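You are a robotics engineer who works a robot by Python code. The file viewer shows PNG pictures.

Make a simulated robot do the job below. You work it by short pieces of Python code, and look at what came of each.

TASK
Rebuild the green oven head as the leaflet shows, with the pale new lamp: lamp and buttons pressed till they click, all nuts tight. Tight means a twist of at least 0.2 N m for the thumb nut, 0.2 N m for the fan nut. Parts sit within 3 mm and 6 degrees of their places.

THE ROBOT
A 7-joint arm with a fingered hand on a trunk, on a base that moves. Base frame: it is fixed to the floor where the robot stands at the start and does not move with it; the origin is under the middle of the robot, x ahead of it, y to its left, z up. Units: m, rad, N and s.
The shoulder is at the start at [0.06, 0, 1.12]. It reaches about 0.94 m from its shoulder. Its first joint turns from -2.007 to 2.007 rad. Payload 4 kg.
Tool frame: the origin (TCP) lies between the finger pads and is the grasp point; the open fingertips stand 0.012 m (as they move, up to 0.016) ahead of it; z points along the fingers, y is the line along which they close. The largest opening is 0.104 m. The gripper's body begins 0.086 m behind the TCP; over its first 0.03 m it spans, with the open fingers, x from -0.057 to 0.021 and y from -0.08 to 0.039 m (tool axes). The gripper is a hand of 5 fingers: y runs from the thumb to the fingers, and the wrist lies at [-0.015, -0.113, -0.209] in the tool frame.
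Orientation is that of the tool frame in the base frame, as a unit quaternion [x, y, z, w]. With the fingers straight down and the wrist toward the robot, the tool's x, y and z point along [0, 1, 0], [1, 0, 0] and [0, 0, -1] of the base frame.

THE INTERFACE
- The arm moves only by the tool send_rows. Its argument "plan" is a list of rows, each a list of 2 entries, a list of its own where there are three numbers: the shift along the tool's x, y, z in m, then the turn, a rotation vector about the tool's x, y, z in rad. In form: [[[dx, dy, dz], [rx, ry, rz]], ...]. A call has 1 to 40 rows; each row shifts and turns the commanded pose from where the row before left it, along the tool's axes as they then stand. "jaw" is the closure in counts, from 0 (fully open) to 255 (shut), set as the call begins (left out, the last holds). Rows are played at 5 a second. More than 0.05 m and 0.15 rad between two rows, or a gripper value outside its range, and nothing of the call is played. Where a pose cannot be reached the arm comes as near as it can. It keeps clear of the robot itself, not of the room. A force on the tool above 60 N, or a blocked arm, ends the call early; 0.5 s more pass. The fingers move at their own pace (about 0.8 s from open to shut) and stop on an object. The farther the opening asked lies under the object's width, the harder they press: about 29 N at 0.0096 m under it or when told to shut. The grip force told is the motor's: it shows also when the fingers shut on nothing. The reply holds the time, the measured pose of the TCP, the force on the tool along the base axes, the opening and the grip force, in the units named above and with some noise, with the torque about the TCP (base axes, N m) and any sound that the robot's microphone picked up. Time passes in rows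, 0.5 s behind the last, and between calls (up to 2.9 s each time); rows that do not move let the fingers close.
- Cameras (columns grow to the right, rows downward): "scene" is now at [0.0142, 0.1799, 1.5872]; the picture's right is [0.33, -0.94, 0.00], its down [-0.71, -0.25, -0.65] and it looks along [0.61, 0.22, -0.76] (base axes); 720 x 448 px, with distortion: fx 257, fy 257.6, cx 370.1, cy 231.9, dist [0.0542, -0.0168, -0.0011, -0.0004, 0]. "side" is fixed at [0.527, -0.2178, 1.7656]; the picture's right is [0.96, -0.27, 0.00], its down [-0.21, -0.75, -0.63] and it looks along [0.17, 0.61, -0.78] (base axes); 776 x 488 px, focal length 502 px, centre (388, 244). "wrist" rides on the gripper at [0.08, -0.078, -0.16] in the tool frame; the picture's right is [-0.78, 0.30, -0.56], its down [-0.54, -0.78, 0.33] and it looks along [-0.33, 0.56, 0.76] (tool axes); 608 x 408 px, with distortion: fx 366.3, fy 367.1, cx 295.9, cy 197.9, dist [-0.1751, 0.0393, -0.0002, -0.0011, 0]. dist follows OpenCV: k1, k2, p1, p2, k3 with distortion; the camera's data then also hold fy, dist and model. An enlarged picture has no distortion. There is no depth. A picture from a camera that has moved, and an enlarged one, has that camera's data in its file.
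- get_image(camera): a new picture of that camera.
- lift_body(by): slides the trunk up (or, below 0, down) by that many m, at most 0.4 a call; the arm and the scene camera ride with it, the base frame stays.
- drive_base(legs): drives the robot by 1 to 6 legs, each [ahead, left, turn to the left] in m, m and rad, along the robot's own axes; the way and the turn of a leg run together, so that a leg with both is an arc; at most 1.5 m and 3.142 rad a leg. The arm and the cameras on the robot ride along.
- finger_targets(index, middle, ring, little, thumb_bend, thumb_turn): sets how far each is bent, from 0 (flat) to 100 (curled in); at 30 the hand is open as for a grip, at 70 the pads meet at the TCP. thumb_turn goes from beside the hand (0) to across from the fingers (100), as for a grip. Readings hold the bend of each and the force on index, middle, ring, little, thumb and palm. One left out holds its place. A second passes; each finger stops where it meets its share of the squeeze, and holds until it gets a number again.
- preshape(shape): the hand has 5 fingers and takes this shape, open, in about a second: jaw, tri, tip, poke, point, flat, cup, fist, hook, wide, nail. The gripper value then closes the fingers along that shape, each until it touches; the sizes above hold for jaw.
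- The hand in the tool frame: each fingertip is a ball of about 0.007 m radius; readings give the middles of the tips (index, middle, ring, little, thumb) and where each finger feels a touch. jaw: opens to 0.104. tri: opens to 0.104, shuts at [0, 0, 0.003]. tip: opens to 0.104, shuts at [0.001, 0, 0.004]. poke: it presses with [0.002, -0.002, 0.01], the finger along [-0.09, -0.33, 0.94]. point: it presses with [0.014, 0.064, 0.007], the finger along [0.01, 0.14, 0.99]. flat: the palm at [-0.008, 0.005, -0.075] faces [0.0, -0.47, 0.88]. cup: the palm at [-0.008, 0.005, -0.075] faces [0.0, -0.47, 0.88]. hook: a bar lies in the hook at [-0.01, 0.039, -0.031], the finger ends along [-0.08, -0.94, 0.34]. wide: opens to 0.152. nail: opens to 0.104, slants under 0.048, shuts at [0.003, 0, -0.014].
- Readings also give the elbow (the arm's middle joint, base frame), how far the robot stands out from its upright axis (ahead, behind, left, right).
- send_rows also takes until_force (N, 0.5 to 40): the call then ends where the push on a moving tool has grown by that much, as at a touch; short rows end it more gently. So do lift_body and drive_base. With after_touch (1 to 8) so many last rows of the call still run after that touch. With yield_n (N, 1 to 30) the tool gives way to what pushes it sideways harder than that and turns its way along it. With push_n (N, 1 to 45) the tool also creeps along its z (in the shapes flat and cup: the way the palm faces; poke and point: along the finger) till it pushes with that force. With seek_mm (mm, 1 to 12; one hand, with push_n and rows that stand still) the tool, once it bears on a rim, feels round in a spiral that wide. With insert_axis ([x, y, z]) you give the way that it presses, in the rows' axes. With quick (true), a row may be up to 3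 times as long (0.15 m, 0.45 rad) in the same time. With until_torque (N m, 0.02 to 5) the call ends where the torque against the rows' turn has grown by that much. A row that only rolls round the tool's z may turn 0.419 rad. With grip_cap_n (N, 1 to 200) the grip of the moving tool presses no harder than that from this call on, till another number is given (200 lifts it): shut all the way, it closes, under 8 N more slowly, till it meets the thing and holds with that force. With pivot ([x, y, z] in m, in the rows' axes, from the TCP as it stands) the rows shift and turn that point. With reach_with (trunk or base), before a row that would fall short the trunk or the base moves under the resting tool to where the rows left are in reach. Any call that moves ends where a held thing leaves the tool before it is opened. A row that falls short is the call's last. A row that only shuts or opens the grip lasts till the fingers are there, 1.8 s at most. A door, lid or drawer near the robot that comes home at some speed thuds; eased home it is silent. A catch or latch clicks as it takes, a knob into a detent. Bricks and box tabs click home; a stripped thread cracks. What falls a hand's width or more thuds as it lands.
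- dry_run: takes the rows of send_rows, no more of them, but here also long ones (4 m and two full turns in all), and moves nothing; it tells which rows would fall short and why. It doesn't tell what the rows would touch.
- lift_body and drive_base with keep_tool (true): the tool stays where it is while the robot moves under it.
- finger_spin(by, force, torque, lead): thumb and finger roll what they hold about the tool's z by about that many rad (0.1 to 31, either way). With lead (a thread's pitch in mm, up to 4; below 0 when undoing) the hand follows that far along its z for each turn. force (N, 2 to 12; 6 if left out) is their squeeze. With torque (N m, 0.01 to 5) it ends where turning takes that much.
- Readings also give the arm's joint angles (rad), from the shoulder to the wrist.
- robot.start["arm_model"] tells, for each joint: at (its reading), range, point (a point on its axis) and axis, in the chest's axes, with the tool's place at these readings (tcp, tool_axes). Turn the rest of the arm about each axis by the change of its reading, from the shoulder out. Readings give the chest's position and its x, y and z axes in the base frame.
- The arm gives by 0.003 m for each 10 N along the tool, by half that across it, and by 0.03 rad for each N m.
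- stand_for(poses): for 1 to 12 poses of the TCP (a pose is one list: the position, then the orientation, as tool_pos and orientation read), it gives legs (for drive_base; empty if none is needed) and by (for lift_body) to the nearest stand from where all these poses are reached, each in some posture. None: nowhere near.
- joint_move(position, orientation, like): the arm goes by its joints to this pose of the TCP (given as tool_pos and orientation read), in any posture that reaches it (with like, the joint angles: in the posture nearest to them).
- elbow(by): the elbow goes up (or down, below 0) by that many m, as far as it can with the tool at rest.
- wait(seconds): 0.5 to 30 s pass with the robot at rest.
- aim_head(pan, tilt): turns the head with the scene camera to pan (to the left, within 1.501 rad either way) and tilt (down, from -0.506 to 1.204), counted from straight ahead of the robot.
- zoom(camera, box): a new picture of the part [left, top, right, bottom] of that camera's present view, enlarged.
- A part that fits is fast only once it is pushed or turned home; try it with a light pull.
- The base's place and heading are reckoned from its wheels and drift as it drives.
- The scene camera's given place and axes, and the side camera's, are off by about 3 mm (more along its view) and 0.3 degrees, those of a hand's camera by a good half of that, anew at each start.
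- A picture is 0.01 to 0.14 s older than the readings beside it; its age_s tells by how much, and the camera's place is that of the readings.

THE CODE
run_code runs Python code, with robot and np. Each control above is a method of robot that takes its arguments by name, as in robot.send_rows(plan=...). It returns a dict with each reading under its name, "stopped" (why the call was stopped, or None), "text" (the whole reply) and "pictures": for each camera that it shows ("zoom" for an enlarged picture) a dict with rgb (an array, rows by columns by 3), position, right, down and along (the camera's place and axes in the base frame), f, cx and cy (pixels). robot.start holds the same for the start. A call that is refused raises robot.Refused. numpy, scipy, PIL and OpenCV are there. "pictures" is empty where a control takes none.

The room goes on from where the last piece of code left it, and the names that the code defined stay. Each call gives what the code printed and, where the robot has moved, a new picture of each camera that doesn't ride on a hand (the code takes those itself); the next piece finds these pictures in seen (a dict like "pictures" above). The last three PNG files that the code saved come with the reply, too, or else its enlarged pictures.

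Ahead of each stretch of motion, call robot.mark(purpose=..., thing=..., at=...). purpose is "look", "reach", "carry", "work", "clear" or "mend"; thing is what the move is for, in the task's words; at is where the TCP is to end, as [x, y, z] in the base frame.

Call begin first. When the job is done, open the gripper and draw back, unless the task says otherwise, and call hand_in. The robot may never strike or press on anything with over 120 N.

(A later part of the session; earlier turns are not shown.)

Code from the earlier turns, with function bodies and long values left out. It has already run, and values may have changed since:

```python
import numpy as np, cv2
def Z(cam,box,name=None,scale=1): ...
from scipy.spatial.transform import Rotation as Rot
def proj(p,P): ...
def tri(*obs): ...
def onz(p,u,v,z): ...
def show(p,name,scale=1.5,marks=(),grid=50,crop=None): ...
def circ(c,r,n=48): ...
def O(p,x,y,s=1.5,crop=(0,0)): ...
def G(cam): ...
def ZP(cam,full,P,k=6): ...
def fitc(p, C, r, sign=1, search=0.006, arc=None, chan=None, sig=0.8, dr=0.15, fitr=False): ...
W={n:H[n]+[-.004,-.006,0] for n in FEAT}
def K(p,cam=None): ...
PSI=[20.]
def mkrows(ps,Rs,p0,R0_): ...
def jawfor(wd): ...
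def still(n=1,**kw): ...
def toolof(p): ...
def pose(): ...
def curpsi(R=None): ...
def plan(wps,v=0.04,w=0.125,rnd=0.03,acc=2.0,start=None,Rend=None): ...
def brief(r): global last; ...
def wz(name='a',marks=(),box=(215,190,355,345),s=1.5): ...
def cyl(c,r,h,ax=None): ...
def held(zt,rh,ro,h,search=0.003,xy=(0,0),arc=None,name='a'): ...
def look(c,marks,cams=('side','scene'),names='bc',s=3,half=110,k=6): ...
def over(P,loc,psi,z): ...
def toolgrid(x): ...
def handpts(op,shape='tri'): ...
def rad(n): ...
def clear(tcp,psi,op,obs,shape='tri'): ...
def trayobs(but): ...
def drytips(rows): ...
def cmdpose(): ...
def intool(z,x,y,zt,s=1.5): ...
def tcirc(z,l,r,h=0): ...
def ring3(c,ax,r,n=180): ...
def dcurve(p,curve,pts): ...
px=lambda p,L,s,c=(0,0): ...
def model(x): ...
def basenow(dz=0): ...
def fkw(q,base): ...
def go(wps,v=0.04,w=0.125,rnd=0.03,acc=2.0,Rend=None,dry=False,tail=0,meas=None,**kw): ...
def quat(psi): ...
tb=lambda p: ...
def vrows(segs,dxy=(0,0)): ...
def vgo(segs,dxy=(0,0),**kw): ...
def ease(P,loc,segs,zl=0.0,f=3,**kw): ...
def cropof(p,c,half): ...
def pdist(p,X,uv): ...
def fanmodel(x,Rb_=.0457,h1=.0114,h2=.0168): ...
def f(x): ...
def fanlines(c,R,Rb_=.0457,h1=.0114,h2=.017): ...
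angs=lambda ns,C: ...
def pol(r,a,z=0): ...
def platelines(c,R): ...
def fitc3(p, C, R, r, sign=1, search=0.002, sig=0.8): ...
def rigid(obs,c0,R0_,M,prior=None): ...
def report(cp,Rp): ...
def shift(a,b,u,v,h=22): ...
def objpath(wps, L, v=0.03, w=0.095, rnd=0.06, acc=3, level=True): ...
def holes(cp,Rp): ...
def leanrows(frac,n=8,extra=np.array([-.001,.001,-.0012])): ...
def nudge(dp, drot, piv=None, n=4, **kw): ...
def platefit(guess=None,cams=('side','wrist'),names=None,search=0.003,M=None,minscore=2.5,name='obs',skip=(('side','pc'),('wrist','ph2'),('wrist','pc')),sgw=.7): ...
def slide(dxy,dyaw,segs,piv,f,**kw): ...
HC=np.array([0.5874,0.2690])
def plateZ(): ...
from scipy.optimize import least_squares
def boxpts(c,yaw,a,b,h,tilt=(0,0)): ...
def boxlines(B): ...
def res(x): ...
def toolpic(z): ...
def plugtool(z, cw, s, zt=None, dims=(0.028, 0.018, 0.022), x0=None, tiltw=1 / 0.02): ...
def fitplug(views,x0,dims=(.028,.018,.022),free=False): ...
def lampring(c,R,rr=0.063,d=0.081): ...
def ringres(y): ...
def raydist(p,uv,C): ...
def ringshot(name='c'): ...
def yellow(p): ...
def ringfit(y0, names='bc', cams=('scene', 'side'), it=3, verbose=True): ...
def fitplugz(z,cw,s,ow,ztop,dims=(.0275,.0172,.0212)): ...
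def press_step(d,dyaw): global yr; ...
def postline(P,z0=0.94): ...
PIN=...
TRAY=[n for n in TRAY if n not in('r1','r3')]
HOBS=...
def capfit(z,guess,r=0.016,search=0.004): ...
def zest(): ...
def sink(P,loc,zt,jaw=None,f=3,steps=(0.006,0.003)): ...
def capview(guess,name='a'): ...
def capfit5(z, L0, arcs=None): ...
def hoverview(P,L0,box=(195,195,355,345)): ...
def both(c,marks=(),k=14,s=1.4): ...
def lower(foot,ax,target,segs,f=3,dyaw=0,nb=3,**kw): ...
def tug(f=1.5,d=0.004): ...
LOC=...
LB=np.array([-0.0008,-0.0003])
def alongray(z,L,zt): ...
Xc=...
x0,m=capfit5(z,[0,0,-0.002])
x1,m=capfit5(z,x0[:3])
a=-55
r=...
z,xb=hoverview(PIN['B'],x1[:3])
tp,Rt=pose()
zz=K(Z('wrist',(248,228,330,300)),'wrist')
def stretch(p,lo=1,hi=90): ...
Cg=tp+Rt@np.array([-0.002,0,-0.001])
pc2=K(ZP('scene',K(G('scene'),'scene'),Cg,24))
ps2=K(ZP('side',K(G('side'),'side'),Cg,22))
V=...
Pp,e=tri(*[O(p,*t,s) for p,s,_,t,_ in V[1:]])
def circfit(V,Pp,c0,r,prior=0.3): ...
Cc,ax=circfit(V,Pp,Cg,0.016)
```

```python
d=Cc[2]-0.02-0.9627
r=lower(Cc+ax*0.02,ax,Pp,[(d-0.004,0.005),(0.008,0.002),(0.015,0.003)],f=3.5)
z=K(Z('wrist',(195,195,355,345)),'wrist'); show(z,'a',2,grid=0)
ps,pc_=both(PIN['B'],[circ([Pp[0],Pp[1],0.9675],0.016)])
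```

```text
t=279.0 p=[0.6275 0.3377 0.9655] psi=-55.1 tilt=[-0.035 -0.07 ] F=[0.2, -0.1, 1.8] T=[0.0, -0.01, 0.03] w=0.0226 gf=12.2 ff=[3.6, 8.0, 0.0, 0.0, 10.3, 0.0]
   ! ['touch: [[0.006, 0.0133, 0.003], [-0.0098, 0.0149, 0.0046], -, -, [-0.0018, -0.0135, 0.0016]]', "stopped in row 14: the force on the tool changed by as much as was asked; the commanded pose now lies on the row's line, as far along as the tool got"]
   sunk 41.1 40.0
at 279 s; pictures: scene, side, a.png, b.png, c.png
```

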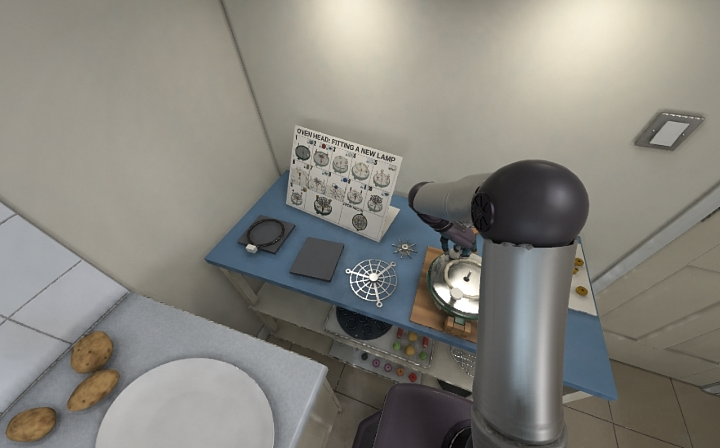

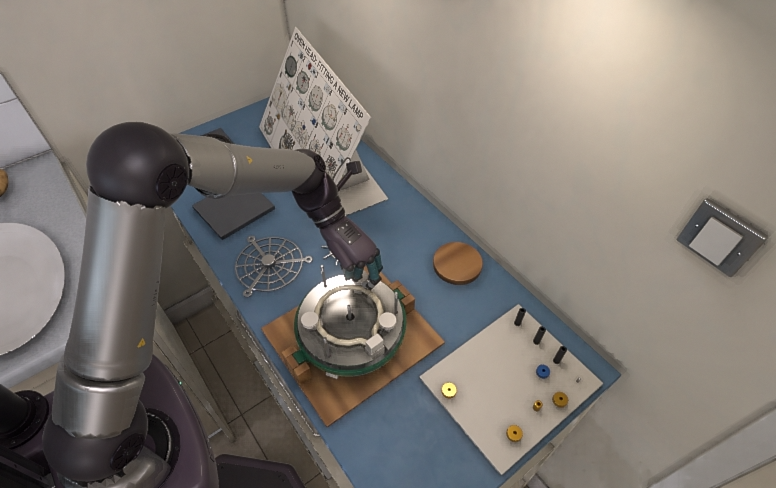

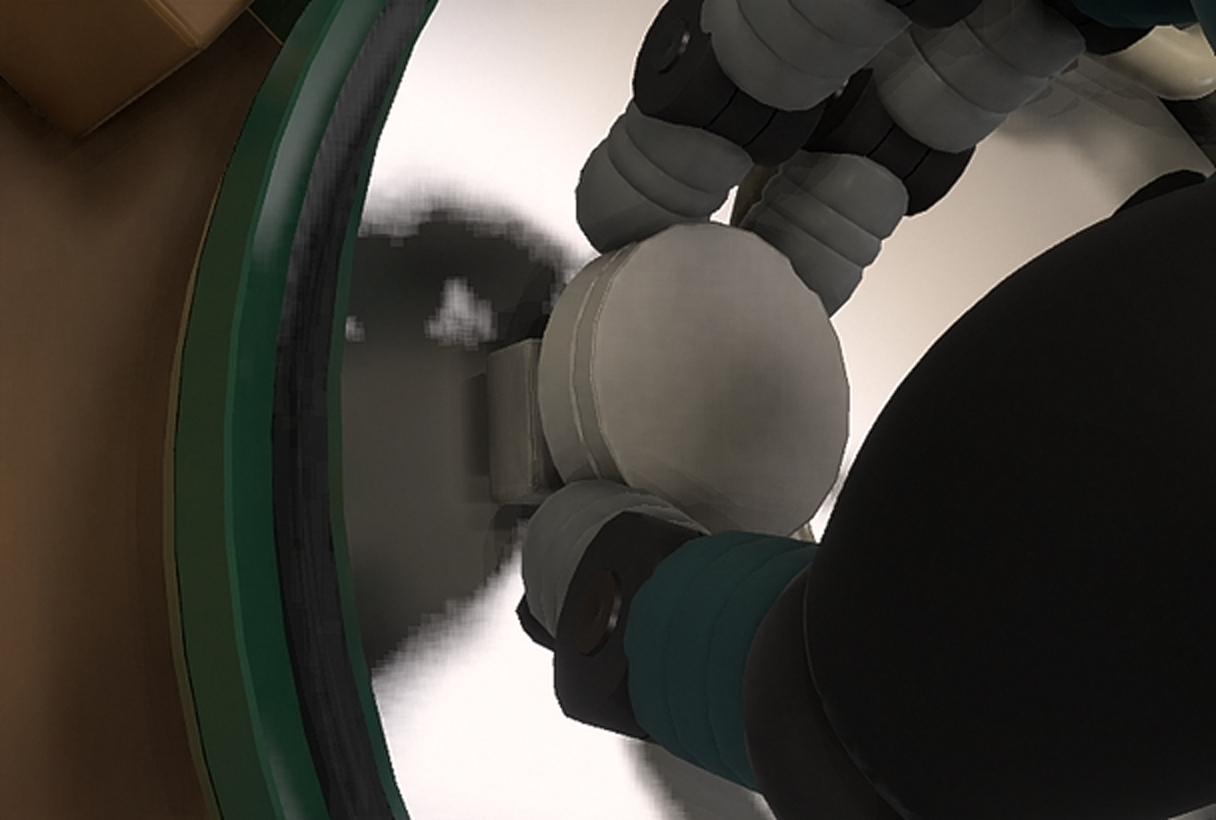

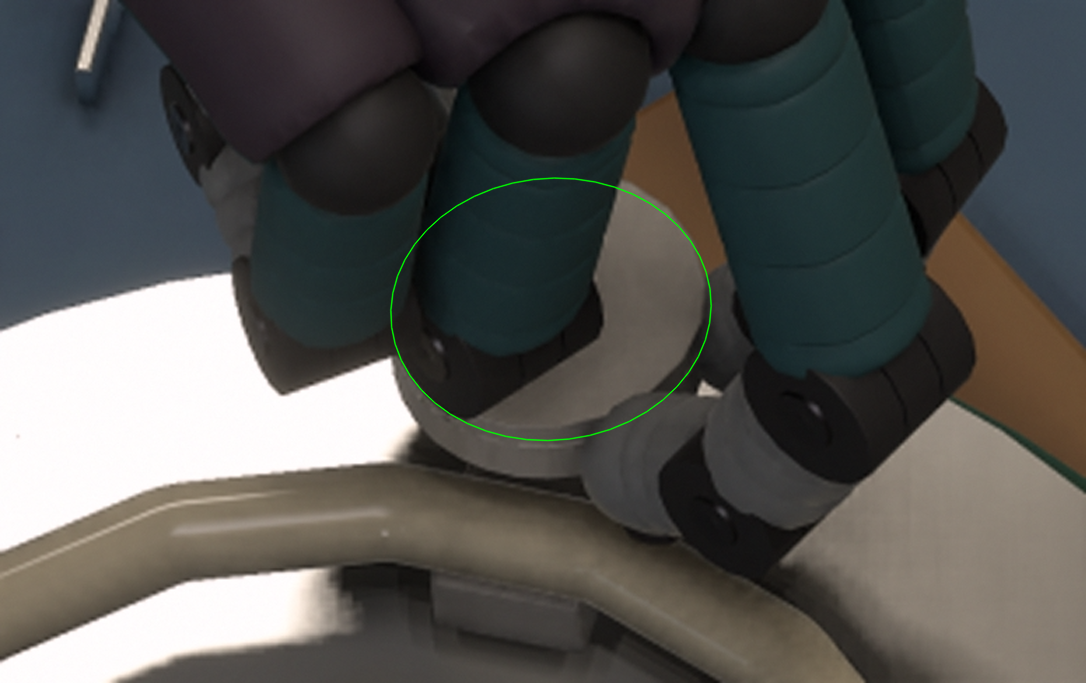

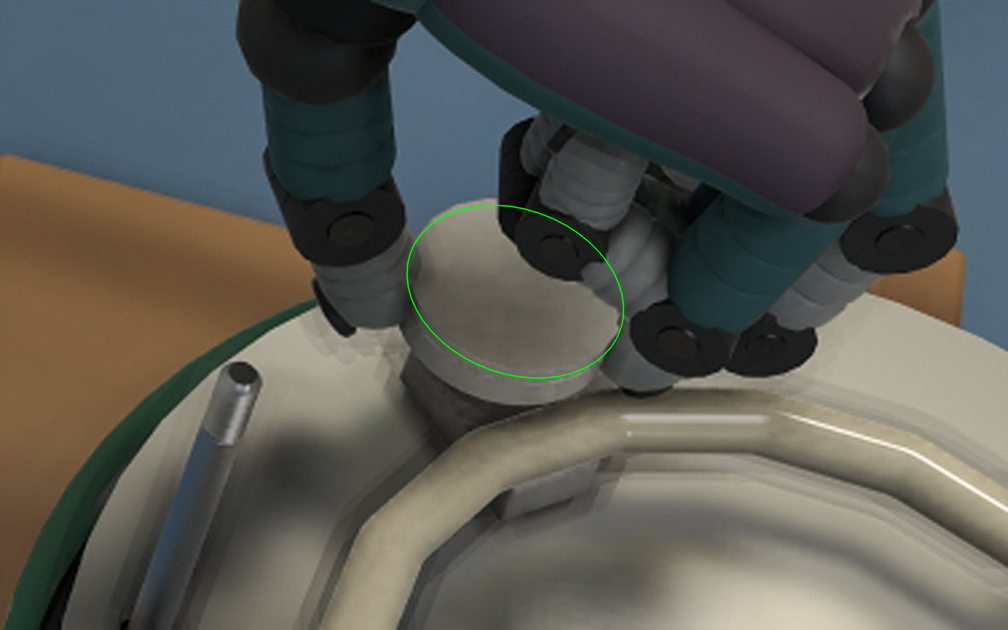

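```python
robot.mark(purpose='work',thing='white button 3',at=[0.6265,0.338,0.963])
pc,Rc=cmdpose(); pm,Rm=pose(); B_=np.array([Pp[0],Pp[1],0.965])+(pc-pm); ps_=[];Rs_=[]
for a_,dz in((2,0.0012),(8,0.0015),(15,0.0015),(22,0.001),(27,0.0),(28,-0.001),(28,-0.002),(28,-0.003),(28,-0.004)):
    Q=Rot.from_euler('z',a_,degrees=True).as_matrix(); ps_.append(B_+Q@(pc-B_)+[0,0,dz]); Rs_.append(Q@Rc)
rows=mkrows(ps_,Rs_,pc,Rc); t=robot.dry_run(plan=rows)['text']; assert t.startswith('every'),t
r=brief(robot.send_rows(plan=rows,until_force=4)); PSI[0]=curpsi()
ps,pc_=both(PIN['B'],[circ([Pp[0],Pp[1],0.9675],0.016)])
```

```text
t=281.2 p=[0.6259 0.3393 0.9633] psi=-27.3 tilt=[-0.037 -0.062] F=[-0.3, 0.8, 3.0] T=[-0.01, 0.03, 0.01] w=0.0233 gf=12.5 ff=[5.2, 7.7, 0.1, 0.0, 11.5, 0.1]
   ! ['touch: [[0.0053, 0.0132, 0.0014], [-0.0077, 0.0154, 0.0033], -, -, [-0.0008, -0.0146, 0.0021]]', 'heard: snap']
at 281 s; pictures: scene, side, b.png, c.png
```

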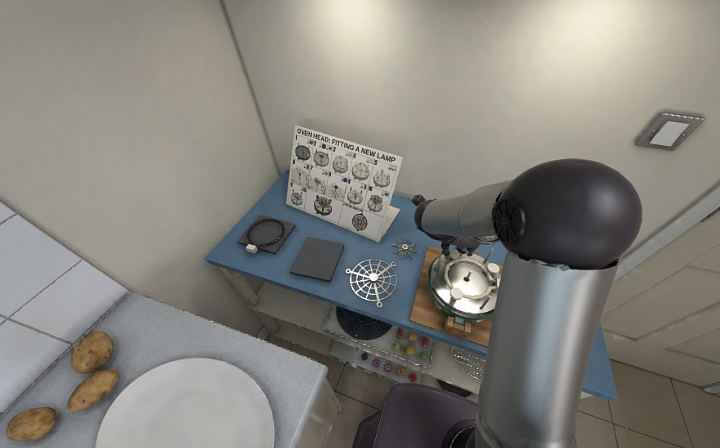

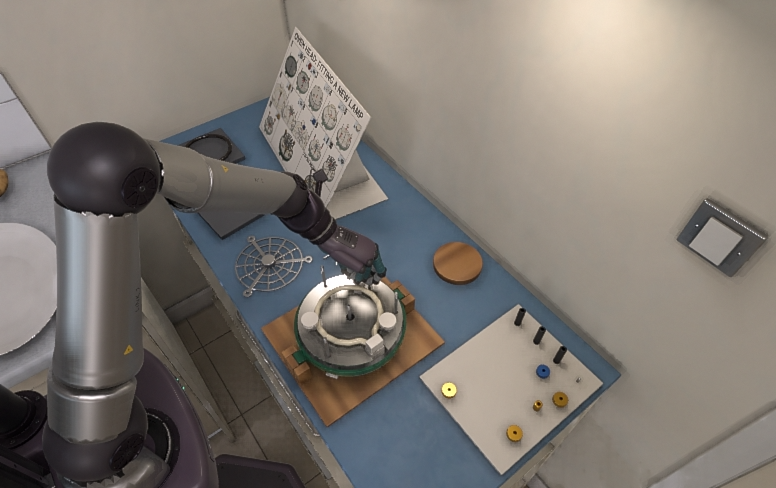

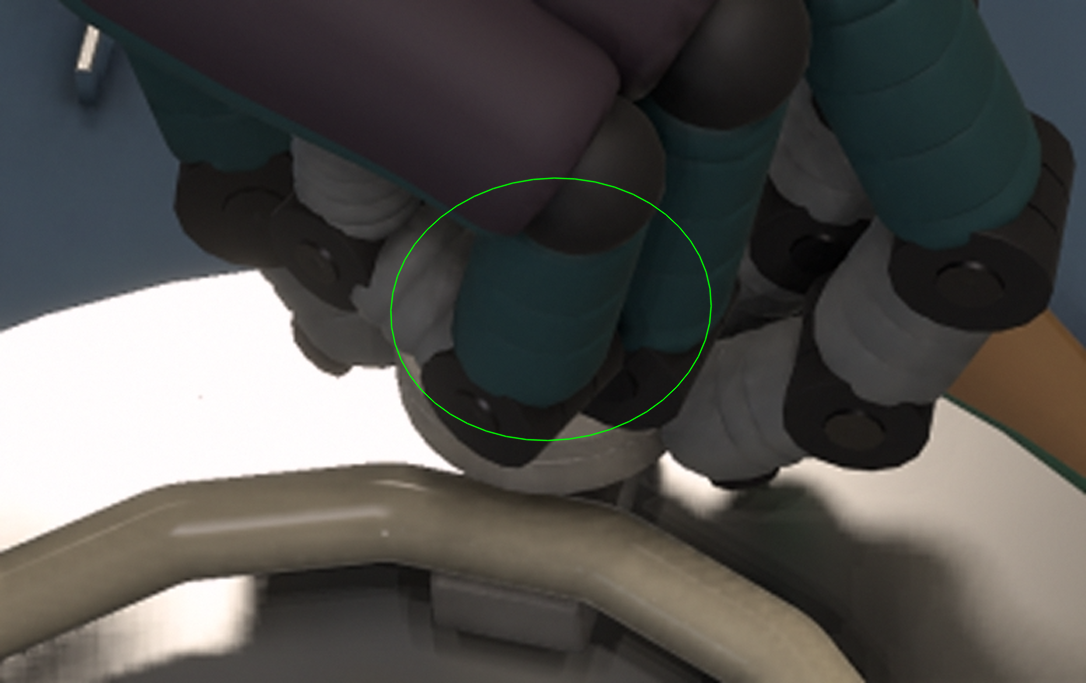

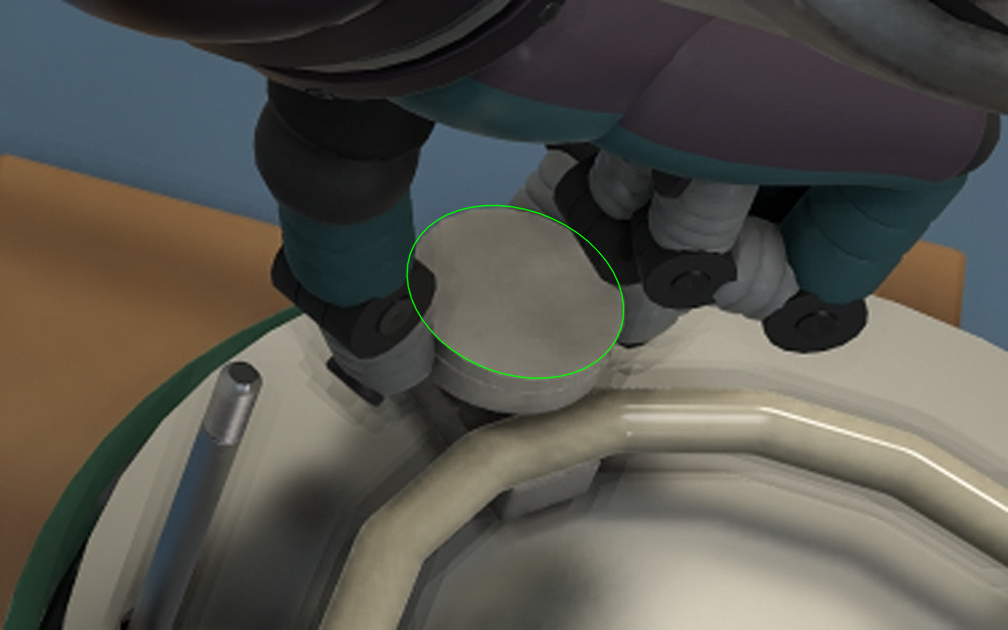

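```python
r=tug(1.3,0.005)
if r['stopped'] and not r.get('heard'):
    robot.mark(purpose='clear',thing='white button 3',at=[0.626,0.339,1.04])
    r=still(1,jaw=jawfor(0.04))
TRAY=[n for n in TRAY if n not in('b1','b2','b3')]
PIN['B']=Pp
HOBS+= [('btn'+k,np.array([PIN[k][0],PIN[k][1],0.9675]),0.016) for k in 'ABC']
print([(a,clear([W['sleeve'][0],W['sleeve'][1],0.887],a,0.026,trayobs('sleeve'))[0]) for a in range(-65,51,15)])
H2OBS=[o for o in HOBS if o[0]!='shaft']
print([(a,clear([HC[0],HC[1],0.95],a,0.024,H2OBS)[0]) for a in range(-125,51,15)])
print(clear([HC[0]-0.001,HC[1]+0.0015,0.95],-50,0.008,[HOBS[3]]))
```

```text
t=283.5 p=[0.6258 0.338  0.9652] psi=-27.2 tilt=[-0.037 -0.062] F=[-1.9, 0.5, -2.4] T=[0.0, 0.03, 0.03] w=0.0219 gf=11.5 ff=[3.8, 7.4, 0.0, 0.0, 10.7, 0.0]
   ! ['touch: [[0.0051, 0.0128, 0.002], [-0.0076, 0.0153, 0.0028], -, -, [-0.0008, -0.0141, 0.0024]]', "stopped in row 7: the force on the tool changed by as much as was asked; the commanded pose now lies on the row's line, as far along as the tool got"]
   rose 1.9 stopped True None
t=284.9 p=[0.6262 0.3378 0.9657] psi=-27.2 tilt=[-0.036 -0.064] F=[0.4, -0.1, 0.3] T=[0.0, -0.02, -0.02] w=0.0406 gf=0.1 ff=[0.0, 0.0, 0.0, 0.1, 0.0, 0.1]
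   ! ['mean force: [-0.64, 0.01, -0.83]']
[(-65, (12.2, 'n3')), (-50, (6.7, 'n3')), (-35, (2.8, 'n3')), (-20, (1.5, 'n3')), (-5, (3.1, 'n3')), (10, (1.4, 'n3')), (25, (0.8, 'n3')), (40, (3.4, 'n3'))]
[(-125, (16.4, 'btnB')), (-110, (16.9, 'btnB')), (-95, (21.1, 'btnB')), (-80, (24.1, 'btnA')), (-65, (18.7, 'btnA')), (-50, (16.6, 'btnA')), (-35, (13.3, 'btnA')), (-20, (10.7, 'btnA')), (-5, (13.4, 'btnA')), (10, (16.2, 'btnC')), (25, (18.8, 'btnA')), (40, (17.2, 'btnB'))]
[(3.2, 'shaft')]
at 285 s; pictures: scene, side
```

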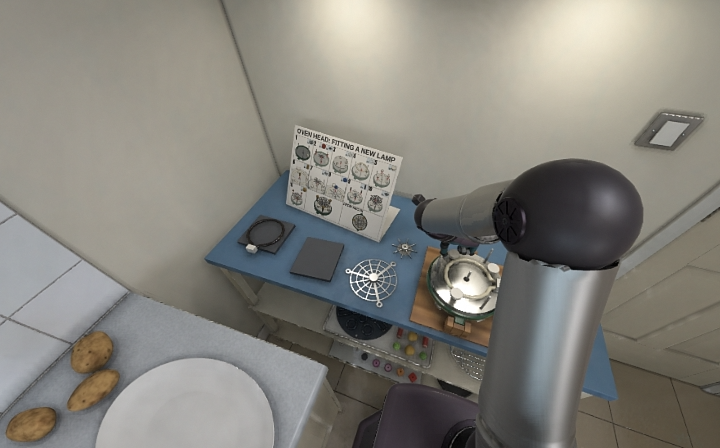

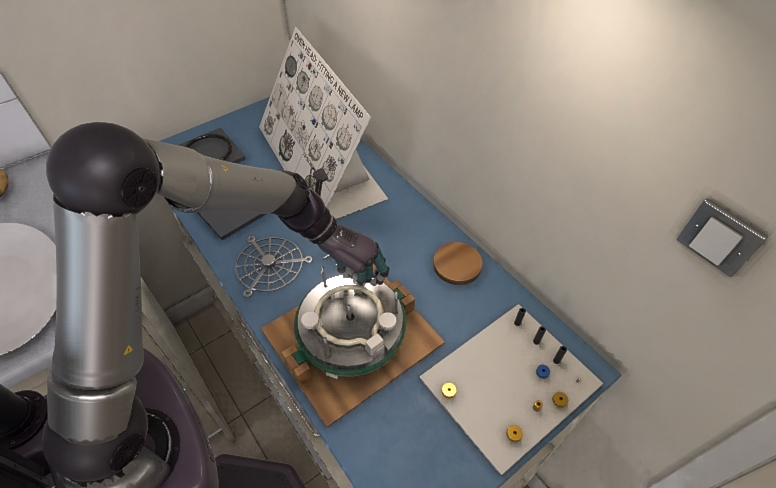

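```python
LS=np.array([-0.0002,0.0012]); a=-62
tp,Rt=pose(); robot.mark(purpose='reach',thing='brass sleeve',at=[float(W['sleeve'][0]),float(W['sleeve'][1]),0.887])
r=go([[tp[0],tp[1],1.045,-27],[0.76,0.17,1.04,-45],over(W['sleeve'],LS,a,0.97),over(W['sleeve'],LS,a,0.912)],v=0.035,rnd=0.035)
z=K(Z('wrist',(225,235,315,315)),'wrist')
Xc,s_,rr=fitc(z,W['sleeve'],0.0038,1,0.004,fitr=True); print(Xc,s_,rr,pose()[0])
show(z,'a',1.8,grid=0,marks=[circ(Xc,rr),circ(Xc,0.00675),circ(Xc-[0,0,0.02],0.00675)])
s2=ringshot('c')
s3=K(ZP('side',K(G('side'),'side'),[HC[0],HC[1]-0.01,0.955],6)); show(s3,'b',1.4,grid=0)
```

```text
t=288.9 p=[0.8768 0.0311 0.9117] psi=-61.8 tilt=[-0.001 -0.002] F=[-0.6, 0.1, 0.0] T=[0.02, -0.02, 0.03] w=0.0406 gf=0.1 ff=[0.1, 0.1, 0.0, 0.0, 0.0, 0.0]
   q [0.204, 0.995, -0.155, 1.157, -0.648, 0.826, 1.571]
[0.878  0.0293 0.8892] 3.533515011018283 0.0037465185048905247 [0.8784 0.03   0.9118]
at 289 s; pictures: scene, side, a.png, c.png, b.png
```

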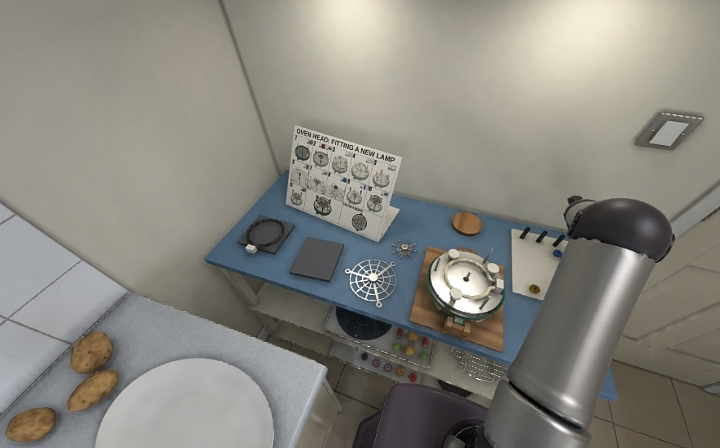

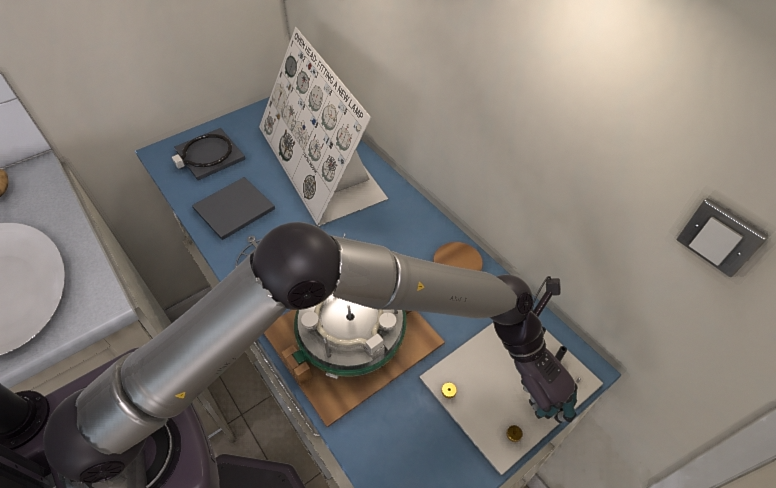

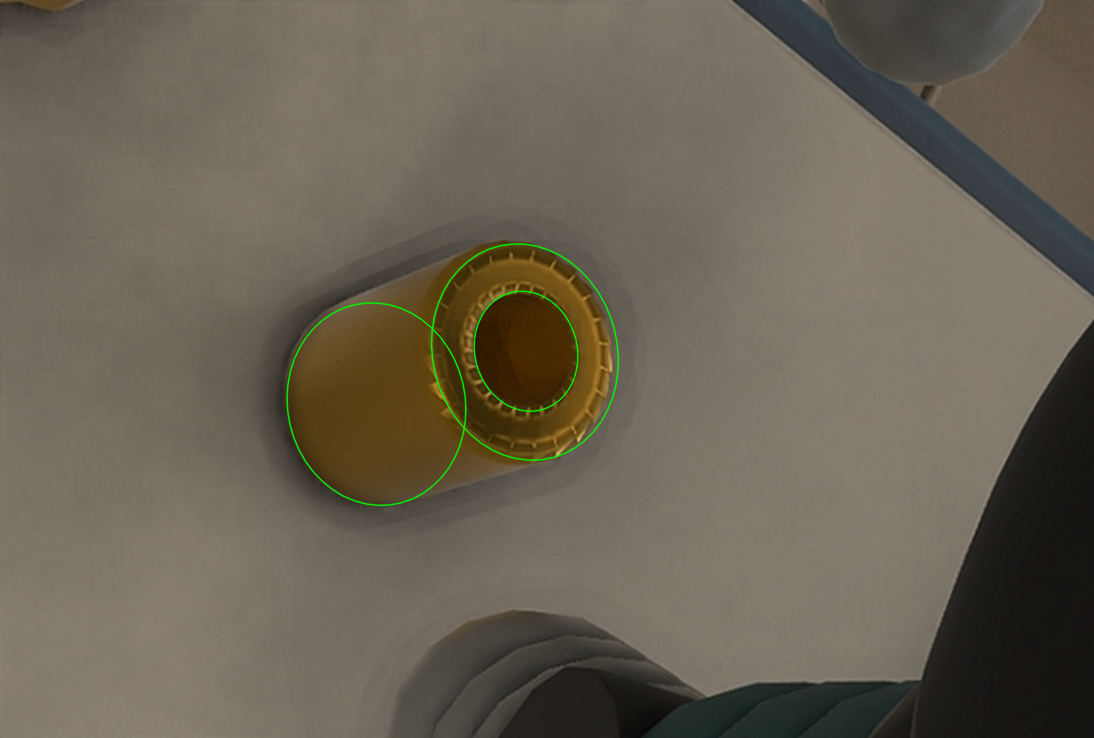

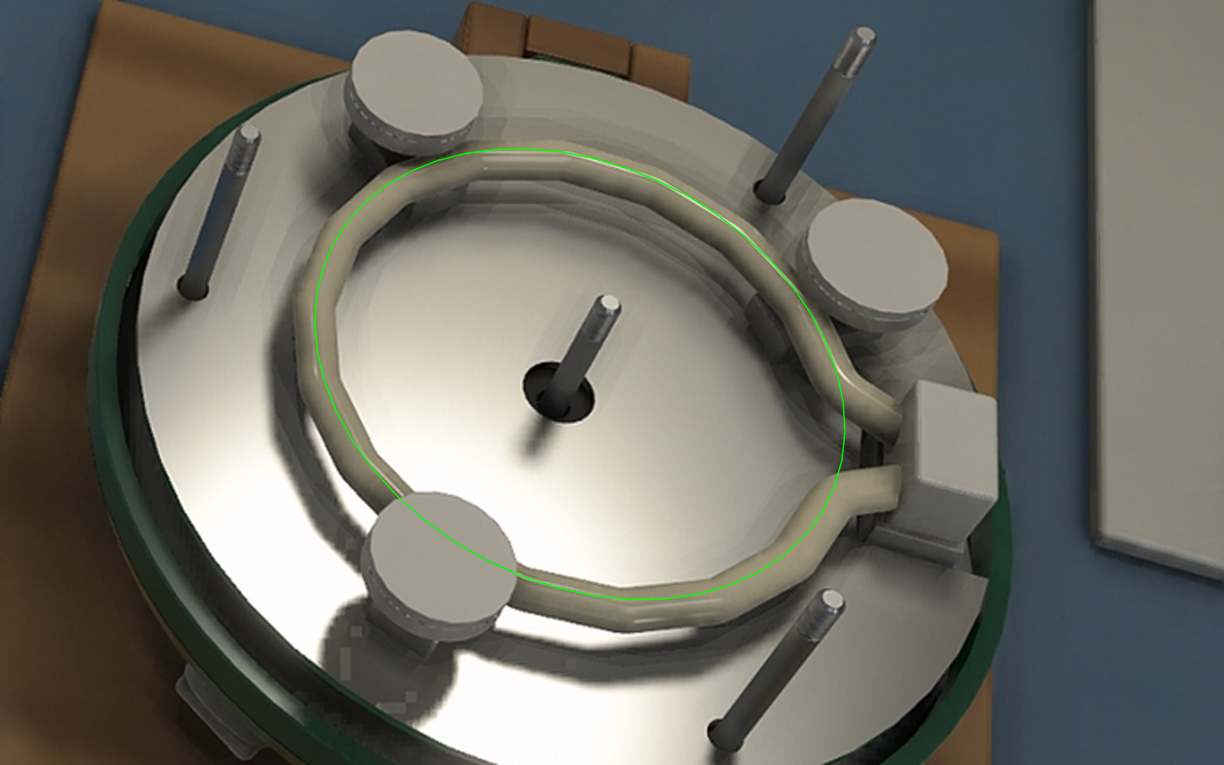

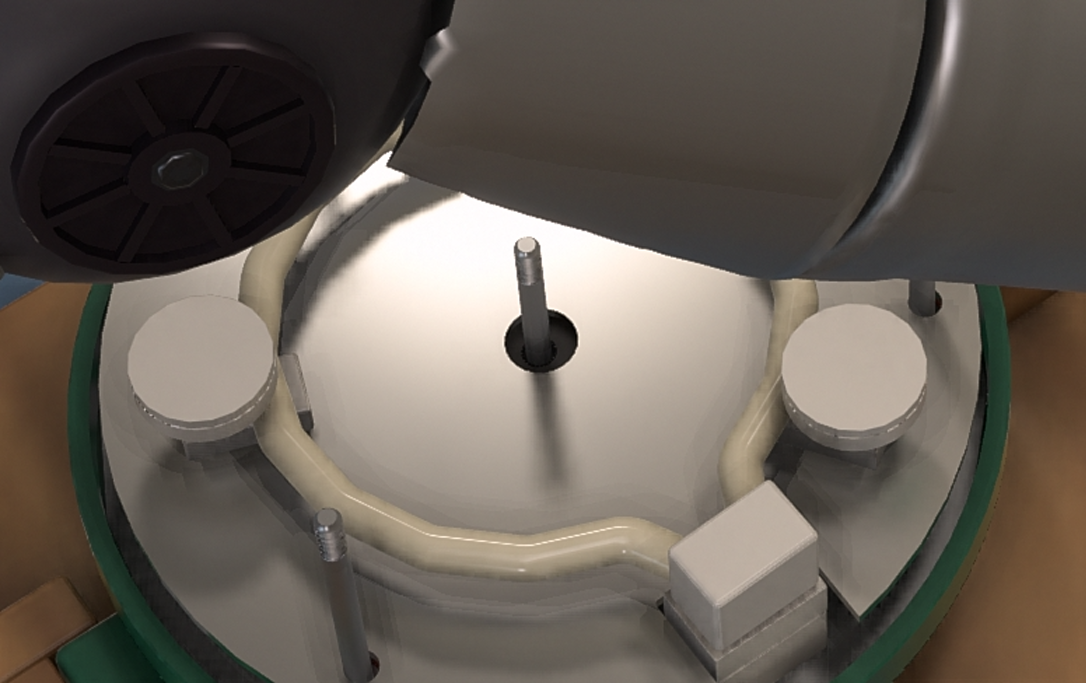

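```python
Xc=onz(*O(z,521,350,1.8),0.8892)
r=sink(Xc,LS,0.8875,jaw=jawfor(0.022))
z=K(Z('wrist',(245,215,335,300)),'wrist'); tp,Rt=pose()
Xc2,s_,rr=fitc(z,Xc,0.0038,1,0.003); print((Rt.T@(Xc2-tp)*1000).round(1),s_)
show(z,'b',1.6,grid=0,marks=[circ(Xc2,0.0038),circ(Xc2-[0,0,0.02],0.00675)])
assert np.linalg.norm((Rt.T@(Xc2-tp))[:2]-LS)<0.002 and not r['stopped']
r=still(3,jaw=255,grip_cap_n=8); print(r['fingertips'])
z=K(Z('wrist',(245,215,335,300)),'wrist'); show(z,'a',1.8,grid=0,marks=[circ(Xc2,0.0038),circ(Xc2-[0,0,0.02],0.00675)])
```

```text
err [-0.6   0.73] down 24.6
t=290.5 p=[0.8772 0.0328 0.8858] psi=-61.8 tilt=[-0.003 -0.005] F=[0.3, 0.8, -0.1] T=[-0.04, -0.01, 0.0] w=0.0204 gf=0.0 ff=[0.1, 0.1, 0.0, 0.0, 0.1, 0.0]
[-0.5  0.9 -3.5] 2.947191269987951
t=292.1 p=[0.8767 0.0333 0.886 ] psi=-61.8 tilt=[-0.001 -0.002] F=[-0.3, -0.5, 1.2] T=[0.0, 0.03, -0.01] w=0.0047 gf=8.0 ff=[4.5, 3.1, 0.0, 0.0, 7.2, 0.0]
   ! ['mean force: [-0.02, -0.07, 0.31]', 'touch: [[0.0058, 0.0038, 0.0041], [-0.0059, 0.0048, 0.0036], -, -, [0.0002, -0.0057, 0.0029]]']
[[0.0097, 0.0072, 0.0042], [-0.01, 0.0084, 0.0044], [-0.0255, -0.0072, -0.0621], [-0.0367, -0.0081, -0.0663], [-0.0004, -0.011, 0.0032]]
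at 292 s; pictures: scene, side, b.png, a.png
```

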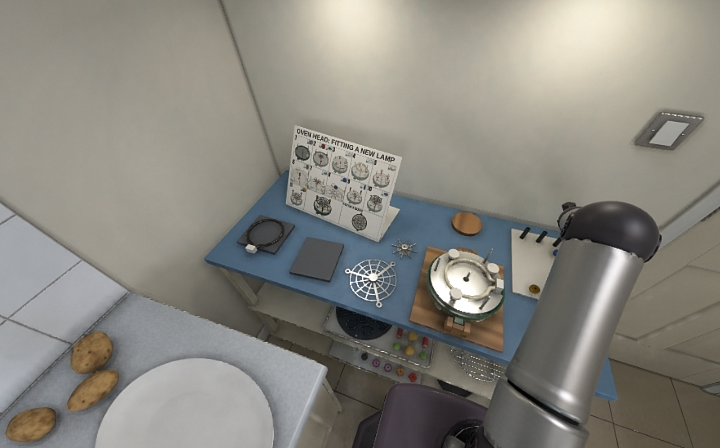

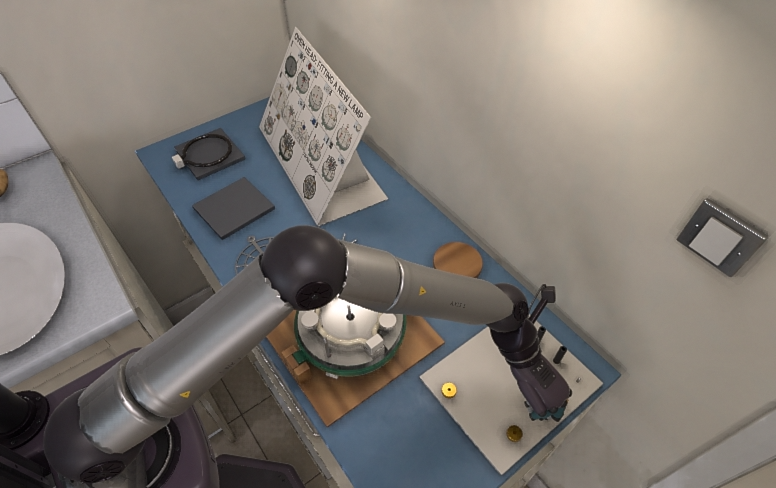

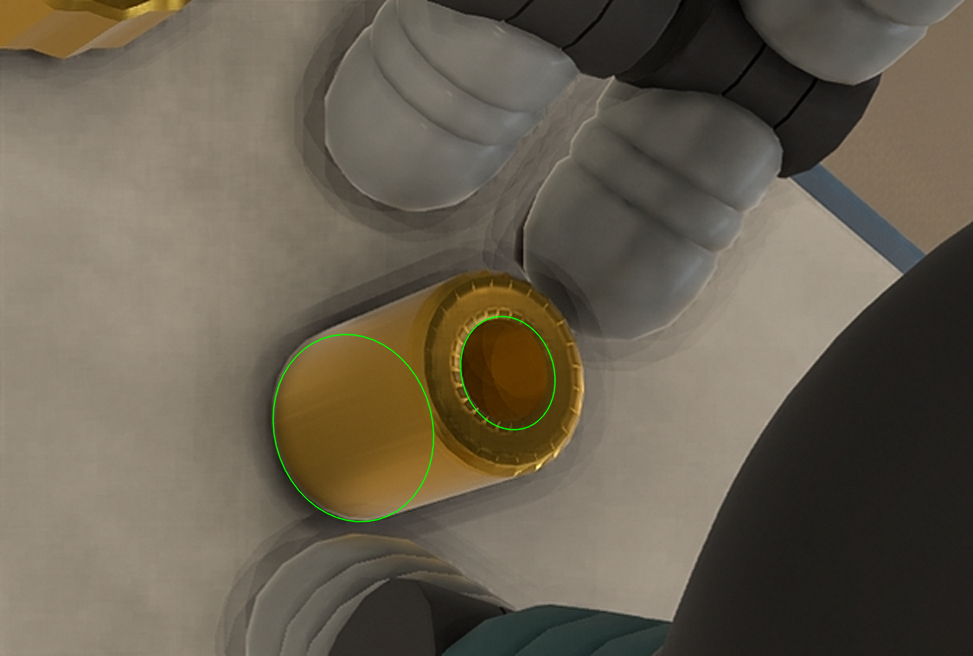

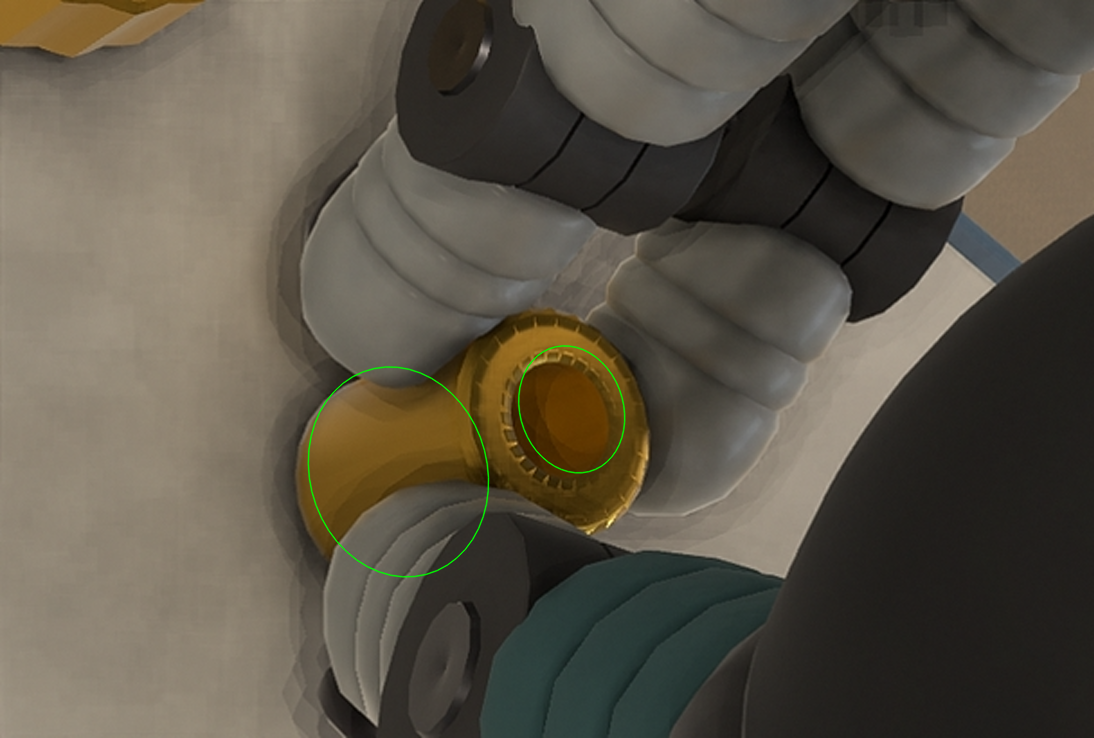

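```python
SH=np.array([HC[0],HC[1],0.980]); LS2=np.array([-0.0002,0.0002]); a=-65
robot.mark(purpose='carry',thing='brass sleeve',at=[float(SH[0]),float(SH[1]),0.949])
tp,Rt=pose()
r=go([[tp[0],tp[1],0.95,-62],[tp[0]-0.11,tp[1]+0.09,1.05,-63],over(SH,LS2,a,1.05),over(SH,LS2,a,1.017)],v=0.035,rnd=0.03)
z=K(Z('wrist',(222,225,322,315)),'wrist'); tp,Rt=pose()
Ltop=np.array([-0.0003,0.0002,-0.003])
show(z,'a',2,grid=0,marks=[circ(SH,0.002),tcirc(z,Ltop,0.0038),tcirc(z,Ltop,0.0069,0.02)])
ps,pc_=both(SH+[0,0,0.02],[circ(SH,0.002),tcirc(z,Ltop,0.0069),tcirc(z,Ltop,0.0069,0.02)],k=18)
```

```text
t=295.9 p=[0.5862 0.2687 1.0184] psi=-64.7 tilt=[-0.003 -0.003] F=[0.0, 0.6, 0.1] T=[0.0, 0.02, -0.01] w=0.005 gf=8.4 ff=[5.1, 3.3, 0.1, 0.1, 7.0, 0.0]
   ! ['touch: [[0.0058, 0.0045, 0.0041], [-0.0057, 0.005, 0.0035], -, -, [-0.0003, -0.0067, 0.0033]]']
   q [-0.445, 0.401, -0.065, 1.838, -0.637, 1.204, 2.197]
at 296 s; pictures: scene, side, a.png, b.png, c.png
```

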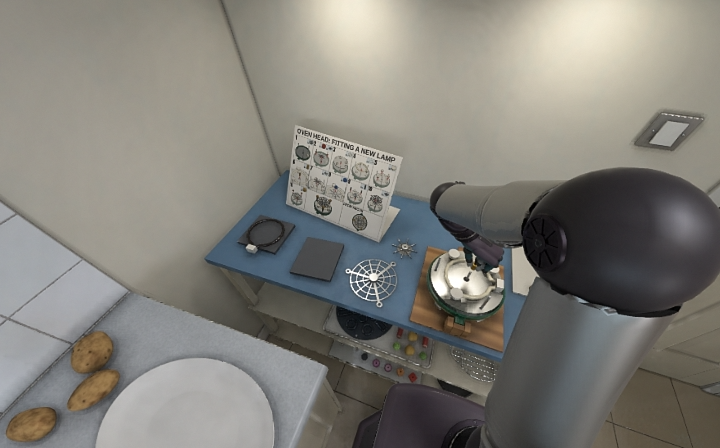

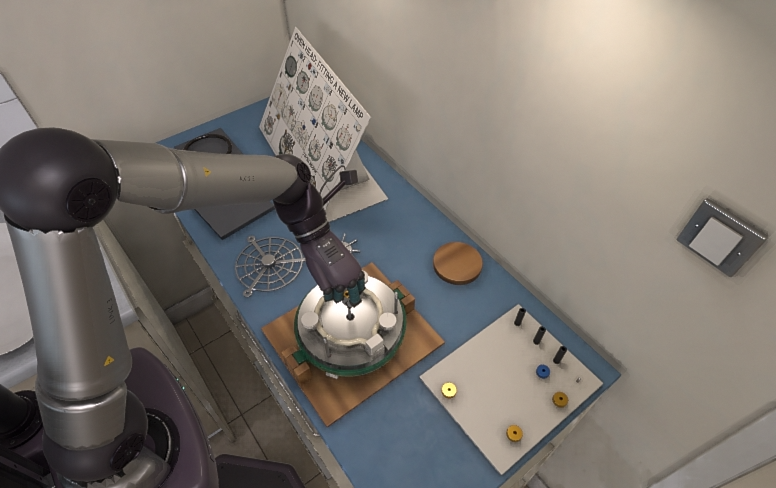

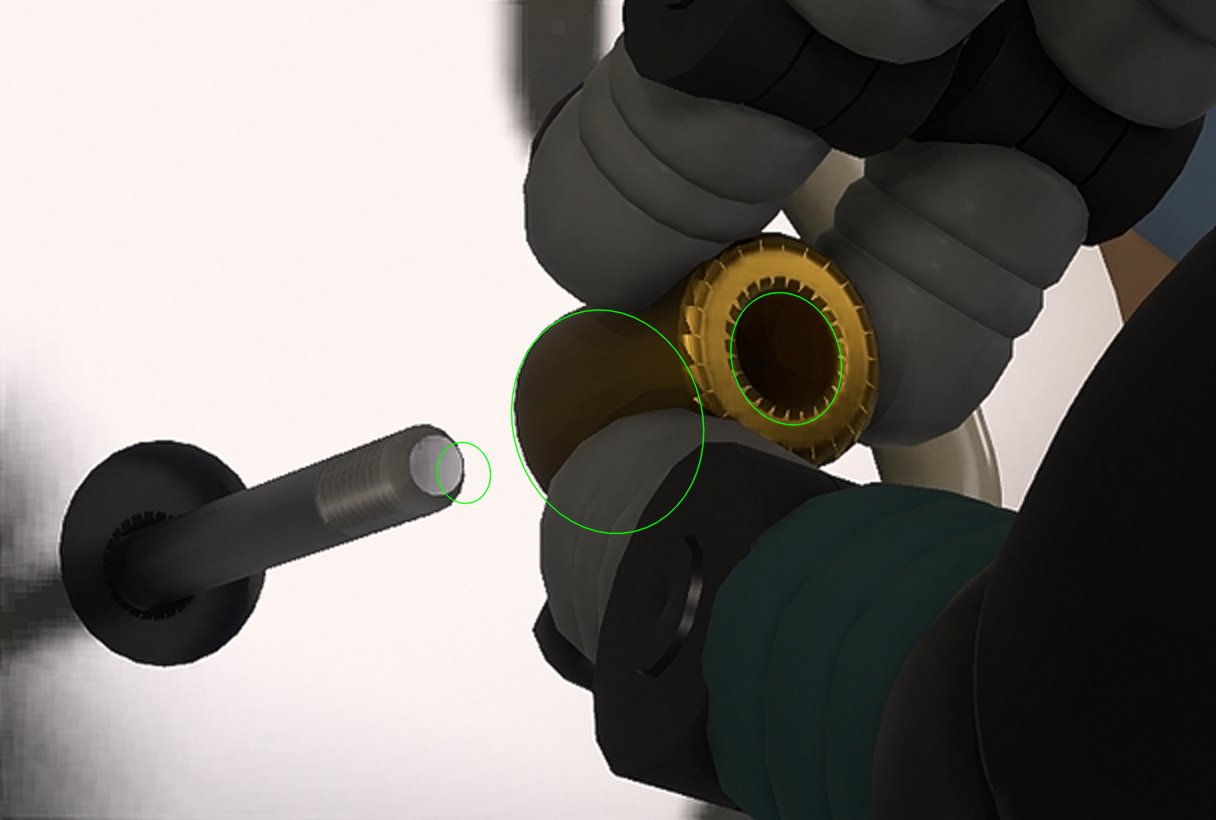

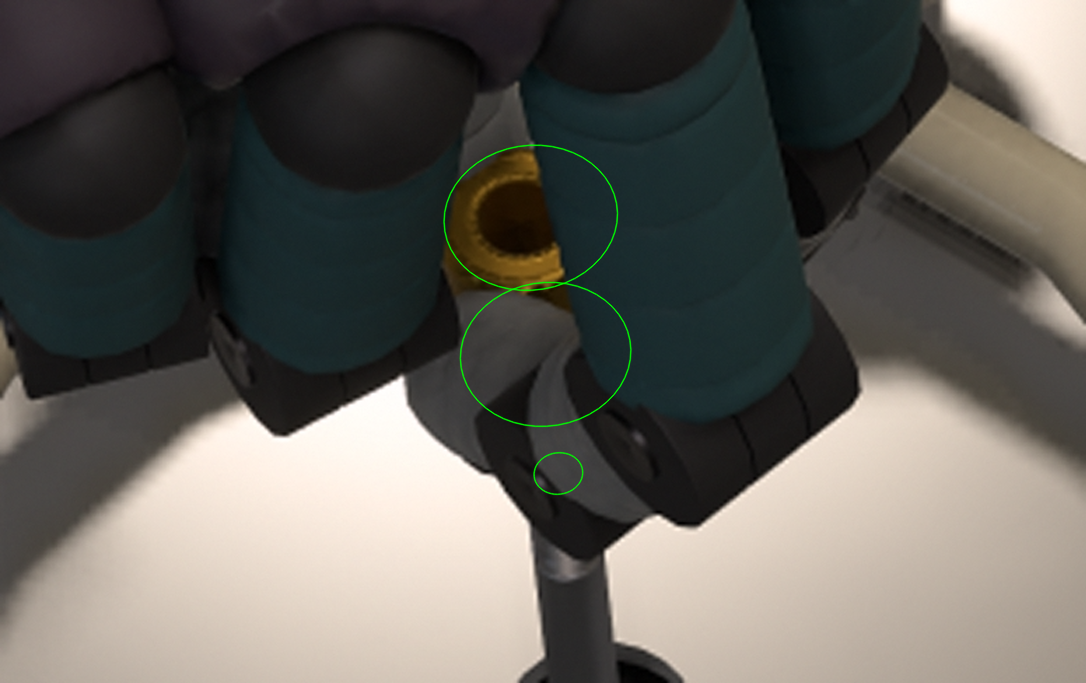

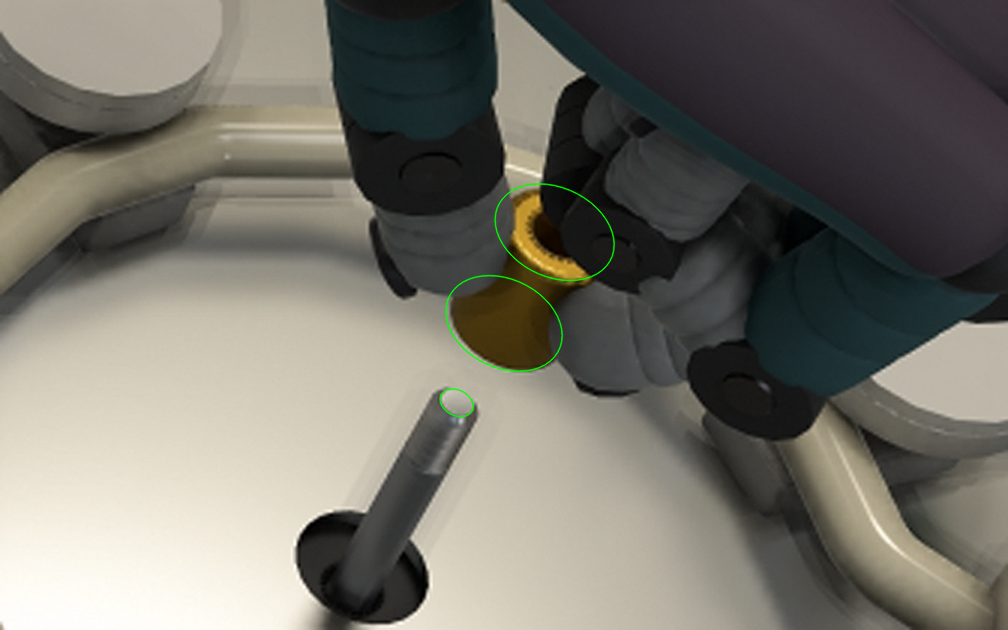

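```python
def solve_rel(z,tipuv,P,Lref,others,sig_d=0.0015,sig_l=0.001,s=2):
    # P: true tip; Lref: tool-frame point of the part as seen on the wrist ray; others: [(pic,uv,scale,dz)] views of that point (dz along tool z)
    tp,Rt=toolof(z); o=toolpic(z)['position']; dr=(Lref-o)/(Lref-o)[2]
    def res(x):
        e=list((proj(z,P-x[:3])-np.array(O(z,*tipuv,s)[1:]))*np.linalg.norm(P-z['position'])/z['f']/0.0001)
        for p,uv,s_,dz in others:
            X=tp+x[:3]+Rt@(Lref+dr*x[3]+[0,0,dz]); e+=list((proj(p,X)-np.array(O(p,*uv,s_)[1:]))*np.linalg.norm(P-p['position'])/p['f']/0.0004)
        return np.r_[e,x[:3]/sig_d,x[3]/sig_l]
    sol=least_squares(res,np.zeros(4),x_scale=.001); x=sol.x; print('hand error',(x[:3]*1000).round(2),'depth',(x[3]*1000).round(2),sol.fun.round(1))
    return x[:3],Lref+dr*x[3]
Lt=intool(z,783,351,-0.003,2); Lb=intool(z,612,421,0.017,2); print(Lt*1000,Lb*1000)
dl,Lt2=solve_rel(z,(436,466),SH,Lt,[(pc_,(556,235),1.4,0),(pc_,(507,324),1.4,0.02),(ps,(523,220),1.4,0)])
Lb2=Lb+(Lt2-Lt); foot=tp+Rt@Lb2; ax=Rt@(Lb2-Lt2); ax/=np.linalg.norm(ax); print(ax,'err',((SH-dl-foot)*1000).round(2))
```

```text
[ 0.0439  0.463  -3.    ] [-0.5222  0.2462 17.    ]
hand error [-1.42 -0.93  0.72] depth -0.46 [ 0.3 -0.3  1.2 -0.3  0.5  0.5 -0.5 -0.3 -0.9 -0.6  0.5 -0.5]
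[-0.0339 -0.0062 -0.9994] err [  1.44   0.99 -19.73]
at 296 s; pictures: none, as the robot has not moved
```

```python
r=lower(foot,ax*[0.6,0.6,1],SH-dl,[(0.016,0.005),(0.008,0.002),(0.012,0.004),(0.024,0.005),(0.008,0.002)],f=2.5)
z=K(Z('wrist',(222,205,352,315)),'wrist'); show(z,'a',1.8,grid=0)
ps,pc_=both(np.array([*HC,0.955]),[circ([*HC,0.952],0.0069)],k=16)
```

```text
t=298.1 p=[0.5897 0.2688 0.9967] psi=-64.8 tilt=[-0.006  0.019] F=[-0.3, 0.9, 1.5] T=[0.03, 0.0, 0.0] w=0.0056 gf=8.0 ff=[6.1, 4.7, 0.0, 0.0, 7.8, 0.0]
   ! ['touch: [[0.0061, 0.0043, 0.0049], [-0.0051, 0.0042, 0.0046], -, -, [0.0005, -0.0056, 0.004]]', "stopped in row 8: the force on the tool changed by as much as was asked; the commanded pose now lies on the row's line, as far along as the tool got"]
   sunk 21.7 19.3
at 298 s; pictures: scene, side, a.png, b.png, c.png
```

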